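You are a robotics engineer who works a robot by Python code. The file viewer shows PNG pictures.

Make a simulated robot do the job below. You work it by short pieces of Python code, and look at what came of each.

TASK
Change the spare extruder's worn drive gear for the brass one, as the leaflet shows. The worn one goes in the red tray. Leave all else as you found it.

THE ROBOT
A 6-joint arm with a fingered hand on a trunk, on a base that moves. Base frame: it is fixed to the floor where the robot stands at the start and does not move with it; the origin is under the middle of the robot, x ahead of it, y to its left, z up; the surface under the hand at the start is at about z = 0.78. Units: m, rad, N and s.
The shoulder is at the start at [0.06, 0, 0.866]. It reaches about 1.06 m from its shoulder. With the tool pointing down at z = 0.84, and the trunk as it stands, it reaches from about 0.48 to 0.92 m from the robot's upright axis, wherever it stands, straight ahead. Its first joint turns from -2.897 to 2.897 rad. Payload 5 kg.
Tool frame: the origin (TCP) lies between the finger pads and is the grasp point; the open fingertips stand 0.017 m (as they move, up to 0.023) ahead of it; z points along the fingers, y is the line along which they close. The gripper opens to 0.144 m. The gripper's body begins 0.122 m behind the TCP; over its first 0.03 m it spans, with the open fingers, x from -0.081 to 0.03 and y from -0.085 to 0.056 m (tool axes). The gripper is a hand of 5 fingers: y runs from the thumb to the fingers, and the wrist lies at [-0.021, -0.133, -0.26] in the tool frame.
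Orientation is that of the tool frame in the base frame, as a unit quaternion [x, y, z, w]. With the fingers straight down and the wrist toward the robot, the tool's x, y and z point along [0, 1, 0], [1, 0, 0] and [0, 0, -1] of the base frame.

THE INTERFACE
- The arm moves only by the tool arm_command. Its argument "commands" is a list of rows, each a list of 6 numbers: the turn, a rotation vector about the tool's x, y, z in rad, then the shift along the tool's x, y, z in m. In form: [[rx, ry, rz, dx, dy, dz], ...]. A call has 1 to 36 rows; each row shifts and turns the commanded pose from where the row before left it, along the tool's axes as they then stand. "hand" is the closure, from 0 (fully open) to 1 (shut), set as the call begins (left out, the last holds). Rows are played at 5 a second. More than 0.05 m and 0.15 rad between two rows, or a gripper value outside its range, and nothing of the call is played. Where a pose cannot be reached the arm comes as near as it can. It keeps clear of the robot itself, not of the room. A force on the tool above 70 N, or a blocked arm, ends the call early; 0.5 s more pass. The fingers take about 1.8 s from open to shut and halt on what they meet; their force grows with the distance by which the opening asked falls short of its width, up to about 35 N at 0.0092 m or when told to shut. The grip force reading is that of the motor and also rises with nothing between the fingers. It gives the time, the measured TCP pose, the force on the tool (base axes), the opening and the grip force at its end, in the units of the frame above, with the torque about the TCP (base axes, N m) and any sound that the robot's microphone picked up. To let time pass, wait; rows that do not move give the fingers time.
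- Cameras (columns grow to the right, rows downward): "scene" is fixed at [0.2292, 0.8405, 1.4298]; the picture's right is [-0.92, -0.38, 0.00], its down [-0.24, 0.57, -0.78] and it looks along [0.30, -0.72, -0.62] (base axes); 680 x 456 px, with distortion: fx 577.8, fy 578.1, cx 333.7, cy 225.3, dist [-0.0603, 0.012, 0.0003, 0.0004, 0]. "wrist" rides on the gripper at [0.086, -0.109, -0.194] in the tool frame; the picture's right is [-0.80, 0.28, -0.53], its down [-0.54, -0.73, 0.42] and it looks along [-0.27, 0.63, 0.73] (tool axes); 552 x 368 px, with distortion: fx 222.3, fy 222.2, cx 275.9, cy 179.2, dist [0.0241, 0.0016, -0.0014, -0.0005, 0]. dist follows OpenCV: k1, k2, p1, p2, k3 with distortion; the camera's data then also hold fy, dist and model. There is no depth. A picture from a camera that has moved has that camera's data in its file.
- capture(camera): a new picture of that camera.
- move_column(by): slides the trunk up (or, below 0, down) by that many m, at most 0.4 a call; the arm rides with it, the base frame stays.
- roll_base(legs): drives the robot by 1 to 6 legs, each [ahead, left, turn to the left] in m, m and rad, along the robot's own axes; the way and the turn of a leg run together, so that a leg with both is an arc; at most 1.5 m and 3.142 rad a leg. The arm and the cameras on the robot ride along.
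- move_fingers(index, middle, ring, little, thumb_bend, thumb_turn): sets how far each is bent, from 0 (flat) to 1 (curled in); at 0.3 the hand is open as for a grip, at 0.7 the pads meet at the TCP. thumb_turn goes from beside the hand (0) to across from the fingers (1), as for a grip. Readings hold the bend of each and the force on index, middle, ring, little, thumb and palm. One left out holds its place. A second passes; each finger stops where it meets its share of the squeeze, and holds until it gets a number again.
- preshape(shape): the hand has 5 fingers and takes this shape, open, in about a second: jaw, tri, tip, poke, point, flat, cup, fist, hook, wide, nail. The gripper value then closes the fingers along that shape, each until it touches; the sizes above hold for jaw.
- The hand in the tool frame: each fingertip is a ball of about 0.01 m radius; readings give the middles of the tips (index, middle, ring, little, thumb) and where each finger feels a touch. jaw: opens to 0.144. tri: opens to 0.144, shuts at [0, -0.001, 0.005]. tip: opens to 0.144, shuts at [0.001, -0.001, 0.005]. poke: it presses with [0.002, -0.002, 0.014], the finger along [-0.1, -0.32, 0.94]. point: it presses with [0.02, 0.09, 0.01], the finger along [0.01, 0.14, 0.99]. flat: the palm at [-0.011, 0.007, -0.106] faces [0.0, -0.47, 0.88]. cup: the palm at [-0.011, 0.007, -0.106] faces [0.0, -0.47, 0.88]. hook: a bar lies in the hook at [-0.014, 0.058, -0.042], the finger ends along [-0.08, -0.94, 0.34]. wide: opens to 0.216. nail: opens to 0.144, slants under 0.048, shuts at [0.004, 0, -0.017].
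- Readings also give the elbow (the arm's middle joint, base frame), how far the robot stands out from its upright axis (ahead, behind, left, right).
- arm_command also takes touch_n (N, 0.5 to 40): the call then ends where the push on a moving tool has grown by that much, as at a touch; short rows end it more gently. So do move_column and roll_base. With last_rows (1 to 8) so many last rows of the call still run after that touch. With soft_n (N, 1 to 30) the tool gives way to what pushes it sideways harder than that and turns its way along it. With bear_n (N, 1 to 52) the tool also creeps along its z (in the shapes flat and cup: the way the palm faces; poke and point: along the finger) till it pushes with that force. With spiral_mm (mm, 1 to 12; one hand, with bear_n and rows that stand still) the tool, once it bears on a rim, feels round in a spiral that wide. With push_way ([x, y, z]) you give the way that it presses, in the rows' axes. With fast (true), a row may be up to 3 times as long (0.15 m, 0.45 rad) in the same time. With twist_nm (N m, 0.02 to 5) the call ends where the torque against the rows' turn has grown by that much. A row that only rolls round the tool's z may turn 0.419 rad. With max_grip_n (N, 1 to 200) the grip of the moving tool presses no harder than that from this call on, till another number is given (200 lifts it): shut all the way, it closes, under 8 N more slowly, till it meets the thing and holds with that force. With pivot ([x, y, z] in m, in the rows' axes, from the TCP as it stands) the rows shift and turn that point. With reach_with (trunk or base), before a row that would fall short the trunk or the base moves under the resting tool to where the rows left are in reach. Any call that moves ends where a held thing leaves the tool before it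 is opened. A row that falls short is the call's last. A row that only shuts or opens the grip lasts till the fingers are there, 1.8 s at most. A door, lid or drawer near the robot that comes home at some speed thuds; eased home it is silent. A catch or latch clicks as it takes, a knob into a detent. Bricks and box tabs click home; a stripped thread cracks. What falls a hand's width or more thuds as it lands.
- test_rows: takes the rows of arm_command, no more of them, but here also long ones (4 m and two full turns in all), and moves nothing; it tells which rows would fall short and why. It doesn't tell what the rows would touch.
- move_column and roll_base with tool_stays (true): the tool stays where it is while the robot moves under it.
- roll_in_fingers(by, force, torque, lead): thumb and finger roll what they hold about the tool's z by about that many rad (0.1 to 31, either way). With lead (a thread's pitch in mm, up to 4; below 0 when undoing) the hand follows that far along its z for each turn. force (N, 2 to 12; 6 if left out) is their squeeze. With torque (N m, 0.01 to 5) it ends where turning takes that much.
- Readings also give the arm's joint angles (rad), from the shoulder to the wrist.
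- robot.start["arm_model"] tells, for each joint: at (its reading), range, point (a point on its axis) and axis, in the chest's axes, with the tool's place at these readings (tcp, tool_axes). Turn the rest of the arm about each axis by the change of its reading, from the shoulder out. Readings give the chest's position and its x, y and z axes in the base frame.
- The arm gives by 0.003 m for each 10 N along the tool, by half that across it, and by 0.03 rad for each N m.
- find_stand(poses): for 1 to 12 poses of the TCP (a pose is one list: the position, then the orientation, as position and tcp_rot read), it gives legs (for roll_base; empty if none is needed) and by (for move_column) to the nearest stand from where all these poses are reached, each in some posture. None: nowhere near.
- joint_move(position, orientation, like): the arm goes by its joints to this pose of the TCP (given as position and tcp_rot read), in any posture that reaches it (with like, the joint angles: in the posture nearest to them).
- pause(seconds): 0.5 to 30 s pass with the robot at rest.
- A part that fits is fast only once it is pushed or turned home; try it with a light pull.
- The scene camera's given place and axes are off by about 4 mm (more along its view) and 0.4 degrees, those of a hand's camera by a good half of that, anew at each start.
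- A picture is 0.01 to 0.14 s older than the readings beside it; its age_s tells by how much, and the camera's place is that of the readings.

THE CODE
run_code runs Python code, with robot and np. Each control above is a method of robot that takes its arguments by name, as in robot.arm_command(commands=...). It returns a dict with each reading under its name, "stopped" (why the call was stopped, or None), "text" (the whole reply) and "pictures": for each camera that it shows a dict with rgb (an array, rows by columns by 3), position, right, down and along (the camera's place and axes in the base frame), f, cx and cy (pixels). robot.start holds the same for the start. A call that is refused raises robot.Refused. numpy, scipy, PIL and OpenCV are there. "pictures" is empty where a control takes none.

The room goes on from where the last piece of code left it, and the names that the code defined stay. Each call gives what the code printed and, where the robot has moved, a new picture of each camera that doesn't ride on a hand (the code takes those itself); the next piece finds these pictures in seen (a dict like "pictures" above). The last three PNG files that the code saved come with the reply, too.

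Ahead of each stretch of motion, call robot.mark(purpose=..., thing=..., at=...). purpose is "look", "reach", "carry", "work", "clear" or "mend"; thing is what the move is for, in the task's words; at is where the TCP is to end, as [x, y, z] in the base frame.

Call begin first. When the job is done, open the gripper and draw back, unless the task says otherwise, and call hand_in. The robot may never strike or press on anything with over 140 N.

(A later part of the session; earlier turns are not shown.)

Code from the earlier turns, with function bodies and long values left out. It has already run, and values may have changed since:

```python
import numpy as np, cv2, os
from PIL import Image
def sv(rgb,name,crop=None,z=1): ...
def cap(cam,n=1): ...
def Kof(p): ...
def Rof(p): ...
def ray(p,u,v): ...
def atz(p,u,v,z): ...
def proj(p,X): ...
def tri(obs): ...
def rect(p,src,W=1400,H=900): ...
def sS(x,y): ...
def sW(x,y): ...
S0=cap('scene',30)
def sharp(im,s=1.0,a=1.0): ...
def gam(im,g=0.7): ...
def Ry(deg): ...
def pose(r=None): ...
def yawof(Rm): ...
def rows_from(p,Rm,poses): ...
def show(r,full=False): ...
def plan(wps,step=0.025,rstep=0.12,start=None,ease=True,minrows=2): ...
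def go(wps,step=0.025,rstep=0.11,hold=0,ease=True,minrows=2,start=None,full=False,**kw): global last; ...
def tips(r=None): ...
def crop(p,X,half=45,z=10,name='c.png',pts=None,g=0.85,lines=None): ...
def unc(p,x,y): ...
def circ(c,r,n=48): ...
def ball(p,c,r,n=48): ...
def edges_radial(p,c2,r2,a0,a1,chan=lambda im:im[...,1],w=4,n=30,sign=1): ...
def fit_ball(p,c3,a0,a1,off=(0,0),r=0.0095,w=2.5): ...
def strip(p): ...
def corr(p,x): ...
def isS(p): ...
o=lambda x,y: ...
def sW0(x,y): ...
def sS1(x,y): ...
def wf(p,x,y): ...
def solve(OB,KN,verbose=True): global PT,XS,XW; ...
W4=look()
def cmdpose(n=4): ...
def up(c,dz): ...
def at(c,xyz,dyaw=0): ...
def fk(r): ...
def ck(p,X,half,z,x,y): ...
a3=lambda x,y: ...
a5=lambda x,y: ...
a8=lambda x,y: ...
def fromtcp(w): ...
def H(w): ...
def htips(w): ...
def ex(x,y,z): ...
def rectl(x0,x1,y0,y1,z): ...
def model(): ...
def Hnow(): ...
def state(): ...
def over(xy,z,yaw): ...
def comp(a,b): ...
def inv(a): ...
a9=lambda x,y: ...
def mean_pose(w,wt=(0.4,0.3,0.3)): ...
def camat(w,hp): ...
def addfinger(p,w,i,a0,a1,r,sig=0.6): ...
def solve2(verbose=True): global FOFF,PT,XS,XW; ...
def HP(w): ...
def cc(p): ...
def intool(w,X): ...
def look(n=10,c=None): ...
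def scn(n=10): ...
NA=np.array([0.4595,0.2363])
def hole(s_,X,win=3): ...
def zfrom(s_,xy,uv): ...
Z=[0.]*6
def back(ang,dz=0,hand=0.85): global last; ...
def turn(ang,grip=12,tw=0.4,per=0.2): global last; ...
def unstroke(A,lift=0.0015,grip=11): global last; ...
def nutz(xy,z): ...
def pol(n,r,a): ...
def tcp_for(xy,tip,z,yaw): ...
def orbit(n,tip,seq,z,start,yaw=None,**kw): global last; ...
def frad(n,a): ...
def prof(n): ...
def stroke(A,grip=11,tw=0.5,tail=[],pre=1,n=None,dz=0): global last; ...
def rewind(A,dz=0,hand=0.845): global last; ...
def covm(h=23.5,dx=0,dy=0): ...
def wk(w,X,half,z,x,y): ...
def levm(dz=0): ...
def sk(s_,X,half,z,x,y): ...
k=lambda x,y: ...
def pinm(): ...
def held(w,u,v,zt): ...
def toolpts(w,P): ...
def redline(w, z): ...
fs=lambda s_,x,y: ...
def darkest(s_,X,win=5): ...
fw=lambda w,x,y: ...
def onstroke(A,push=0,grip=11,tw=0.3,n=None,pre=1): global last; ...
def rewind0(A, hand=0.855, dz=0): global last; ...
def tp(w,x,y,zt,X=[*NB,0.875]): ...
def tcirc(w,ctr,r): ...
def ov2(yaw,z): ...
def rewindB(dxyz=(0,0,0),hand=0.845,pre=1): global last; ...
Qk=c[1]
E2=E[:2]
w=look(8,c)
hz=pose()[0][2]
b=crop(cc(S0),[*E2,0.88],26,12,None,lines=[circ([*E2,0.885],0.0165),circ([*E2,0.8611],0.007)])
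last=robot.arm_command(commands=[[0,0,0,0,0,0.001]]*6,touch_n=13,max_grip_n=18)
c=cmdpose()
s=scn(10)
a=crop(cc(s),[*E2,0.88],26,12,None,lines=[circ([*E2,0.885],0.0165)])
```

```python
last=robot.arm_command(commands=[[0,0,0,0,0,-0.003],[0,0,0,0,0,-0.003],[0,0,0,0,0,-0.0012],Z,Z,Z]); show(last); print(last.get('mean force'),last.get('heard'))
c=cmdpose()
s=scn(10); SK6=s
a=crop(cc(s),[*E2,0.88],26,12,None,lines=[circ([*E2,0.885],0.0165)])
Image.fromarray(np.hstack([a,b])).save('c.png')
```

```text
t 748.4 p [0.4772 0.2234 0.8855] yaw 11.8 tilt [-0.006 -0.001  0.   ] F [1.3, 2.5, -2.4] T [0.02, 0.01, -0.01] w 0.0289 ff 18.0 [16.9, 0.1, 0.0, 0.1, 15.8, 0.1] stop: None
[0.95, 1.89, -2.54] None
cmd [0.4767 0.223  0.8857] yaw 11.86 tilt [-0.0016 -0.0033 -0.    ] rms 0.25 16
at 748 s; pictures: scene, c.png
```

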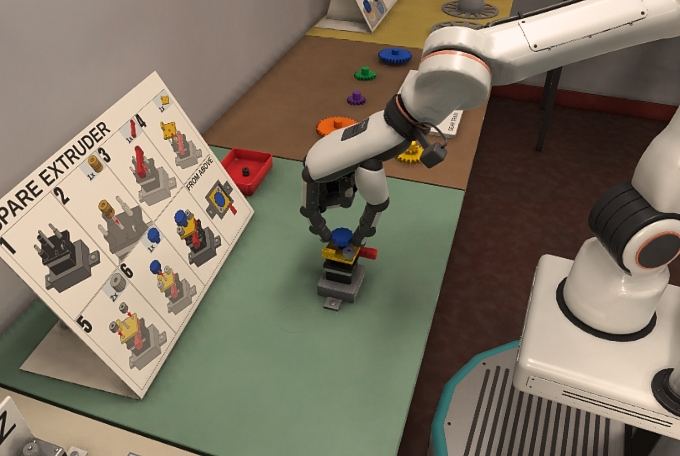

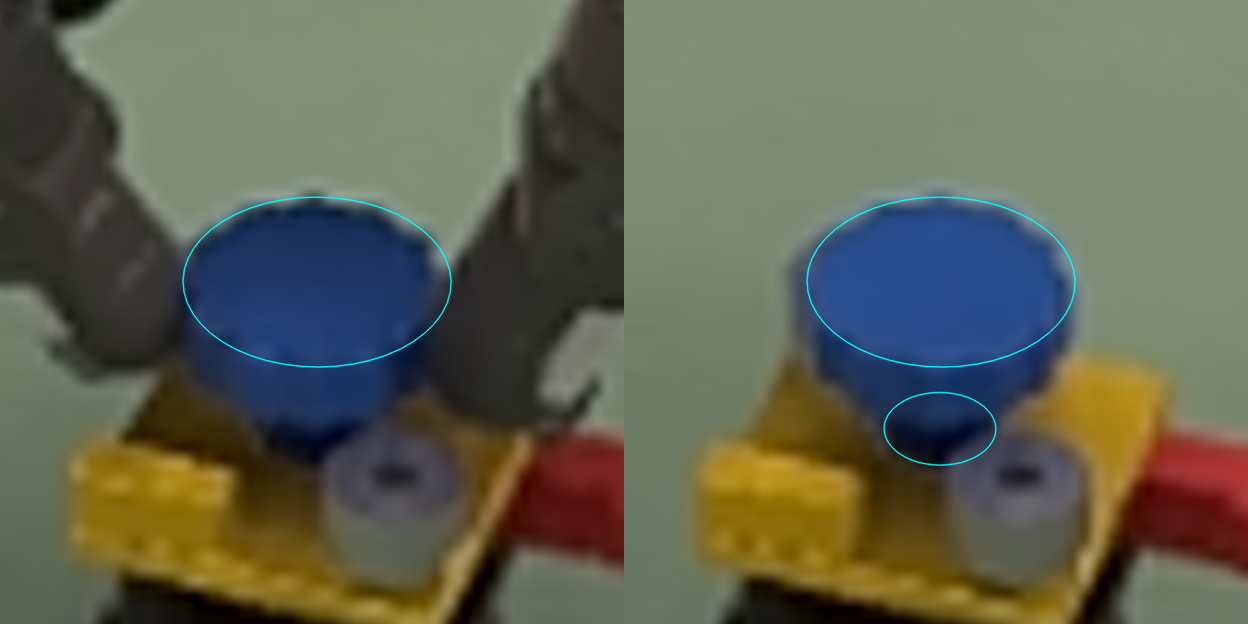

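```python
print(robot.start['position'])
robot.mark(purpose='clear',thing='blue knob',at=[0.46,0.16,1.0])
last=robot.arm_command(commands=[Z],hand=0.66); show(last)
go([([0.4767,0.223,0.925],Qk)],start=c,step=0.016,ease=False)
c=cmdpose()
go([([0.474,0.213,0.965],Qk),([0.46,0.16,1.0],8)],start=c,step=0.025,hand=0.0)
c=cmdpose()
s=scn(12); SF=s; w=look(8,c); WF=w
a=crop(cc(s),[*E2,0.84],45,7,None); b=crop(cc(S0),[*E2,0.84],45,7,None)
Image.fromarray(np.hstack([a,b])).save('a.png')
d=np.abs(np.asarray(s['rgb'],float)-np.asarray(S0['rgb'],float)).max(2)
sv(np.clip(d*3,0,255),'b.png',z=1.6)
sv(w['rgb'],'c.png',z=2)
```

```text
[0.4755, 0.2527, 1.0002]
t 750.0 p [0.4767 0.2224 0.8857] yaw 11.8 tilt [-0.003 -0.     0.   ] F [0.5, -0.2, -0.1] T [-0.01, 0.03, 0.02] w 0.0493 ff 0.1 [0.0, 0.1, 0.1, 0.0, 0.0, 0.1] stop: None
t 751.1 p [0.4778 0.2236 0.9258] yaw 11.8 tilt [-0.003 -0.     0.   ] F [-0.6, 0.2, 0.6] T [0.0, -0.01, 0.0] w 0.049 ff 0.1 [0.0, 0.0, 0.0, 0.1, 0.1, 0.0] stop: None
cmd [0.4766 0.2229 0.925 ] yaw 11.86 tilt [-0.0016 -0.0025 -0.    ] rms 0.28 16
t 753.0 p [0.4603 0.1599 1.0019] yaw 8.0 tilt [-0.     0.003 -0.   ] F [1.0, 0.4, 0.1] T [0.02, 0.01, -0.02] w 0.1342 ff 0.1 [0.0, 0.0, 0.0, 0.1, 0.0, 0.0] stop: None
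cmd [0.46   0.1599 1.    ] yaw 8.01 tilt [-0.0003 -0.0002 -0.    ] rms 0.25 16
hand [0.4604 0.16   1.001 ] yaw 8.0
at 756 s; pictures: scene, a.png, b.png, c.png
```

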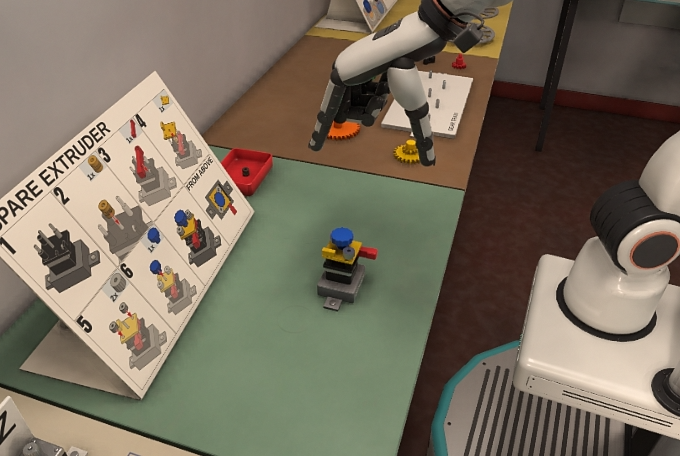

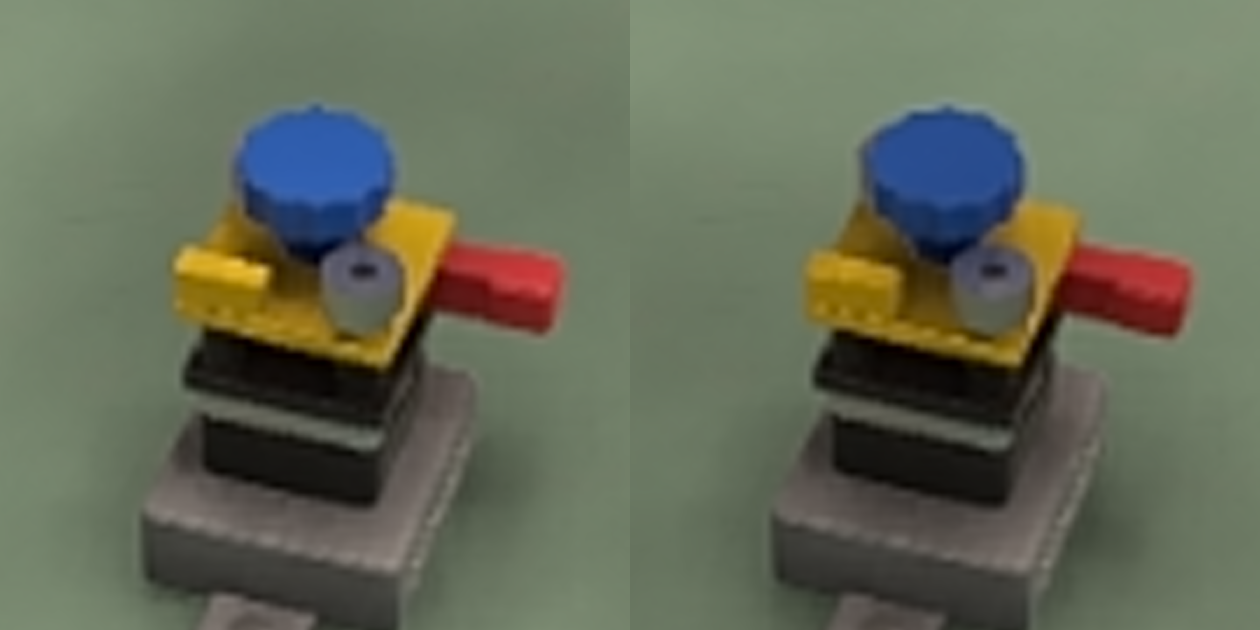

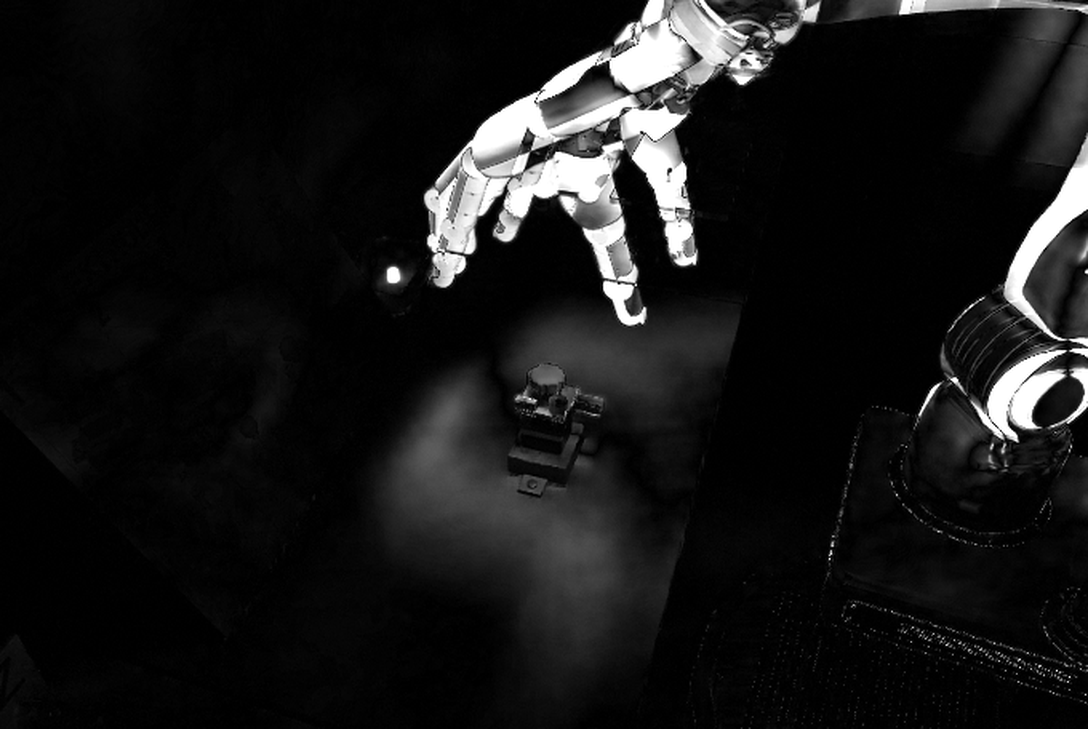

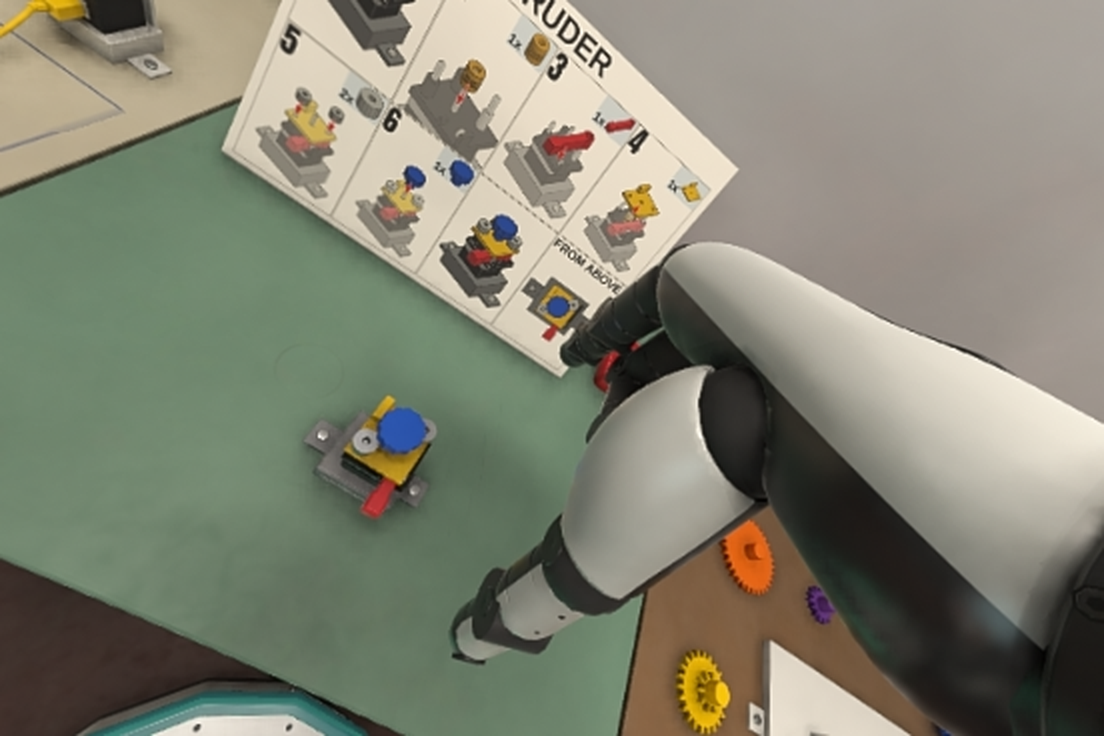

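Request:
hand_in()

```text
Handed in.
```

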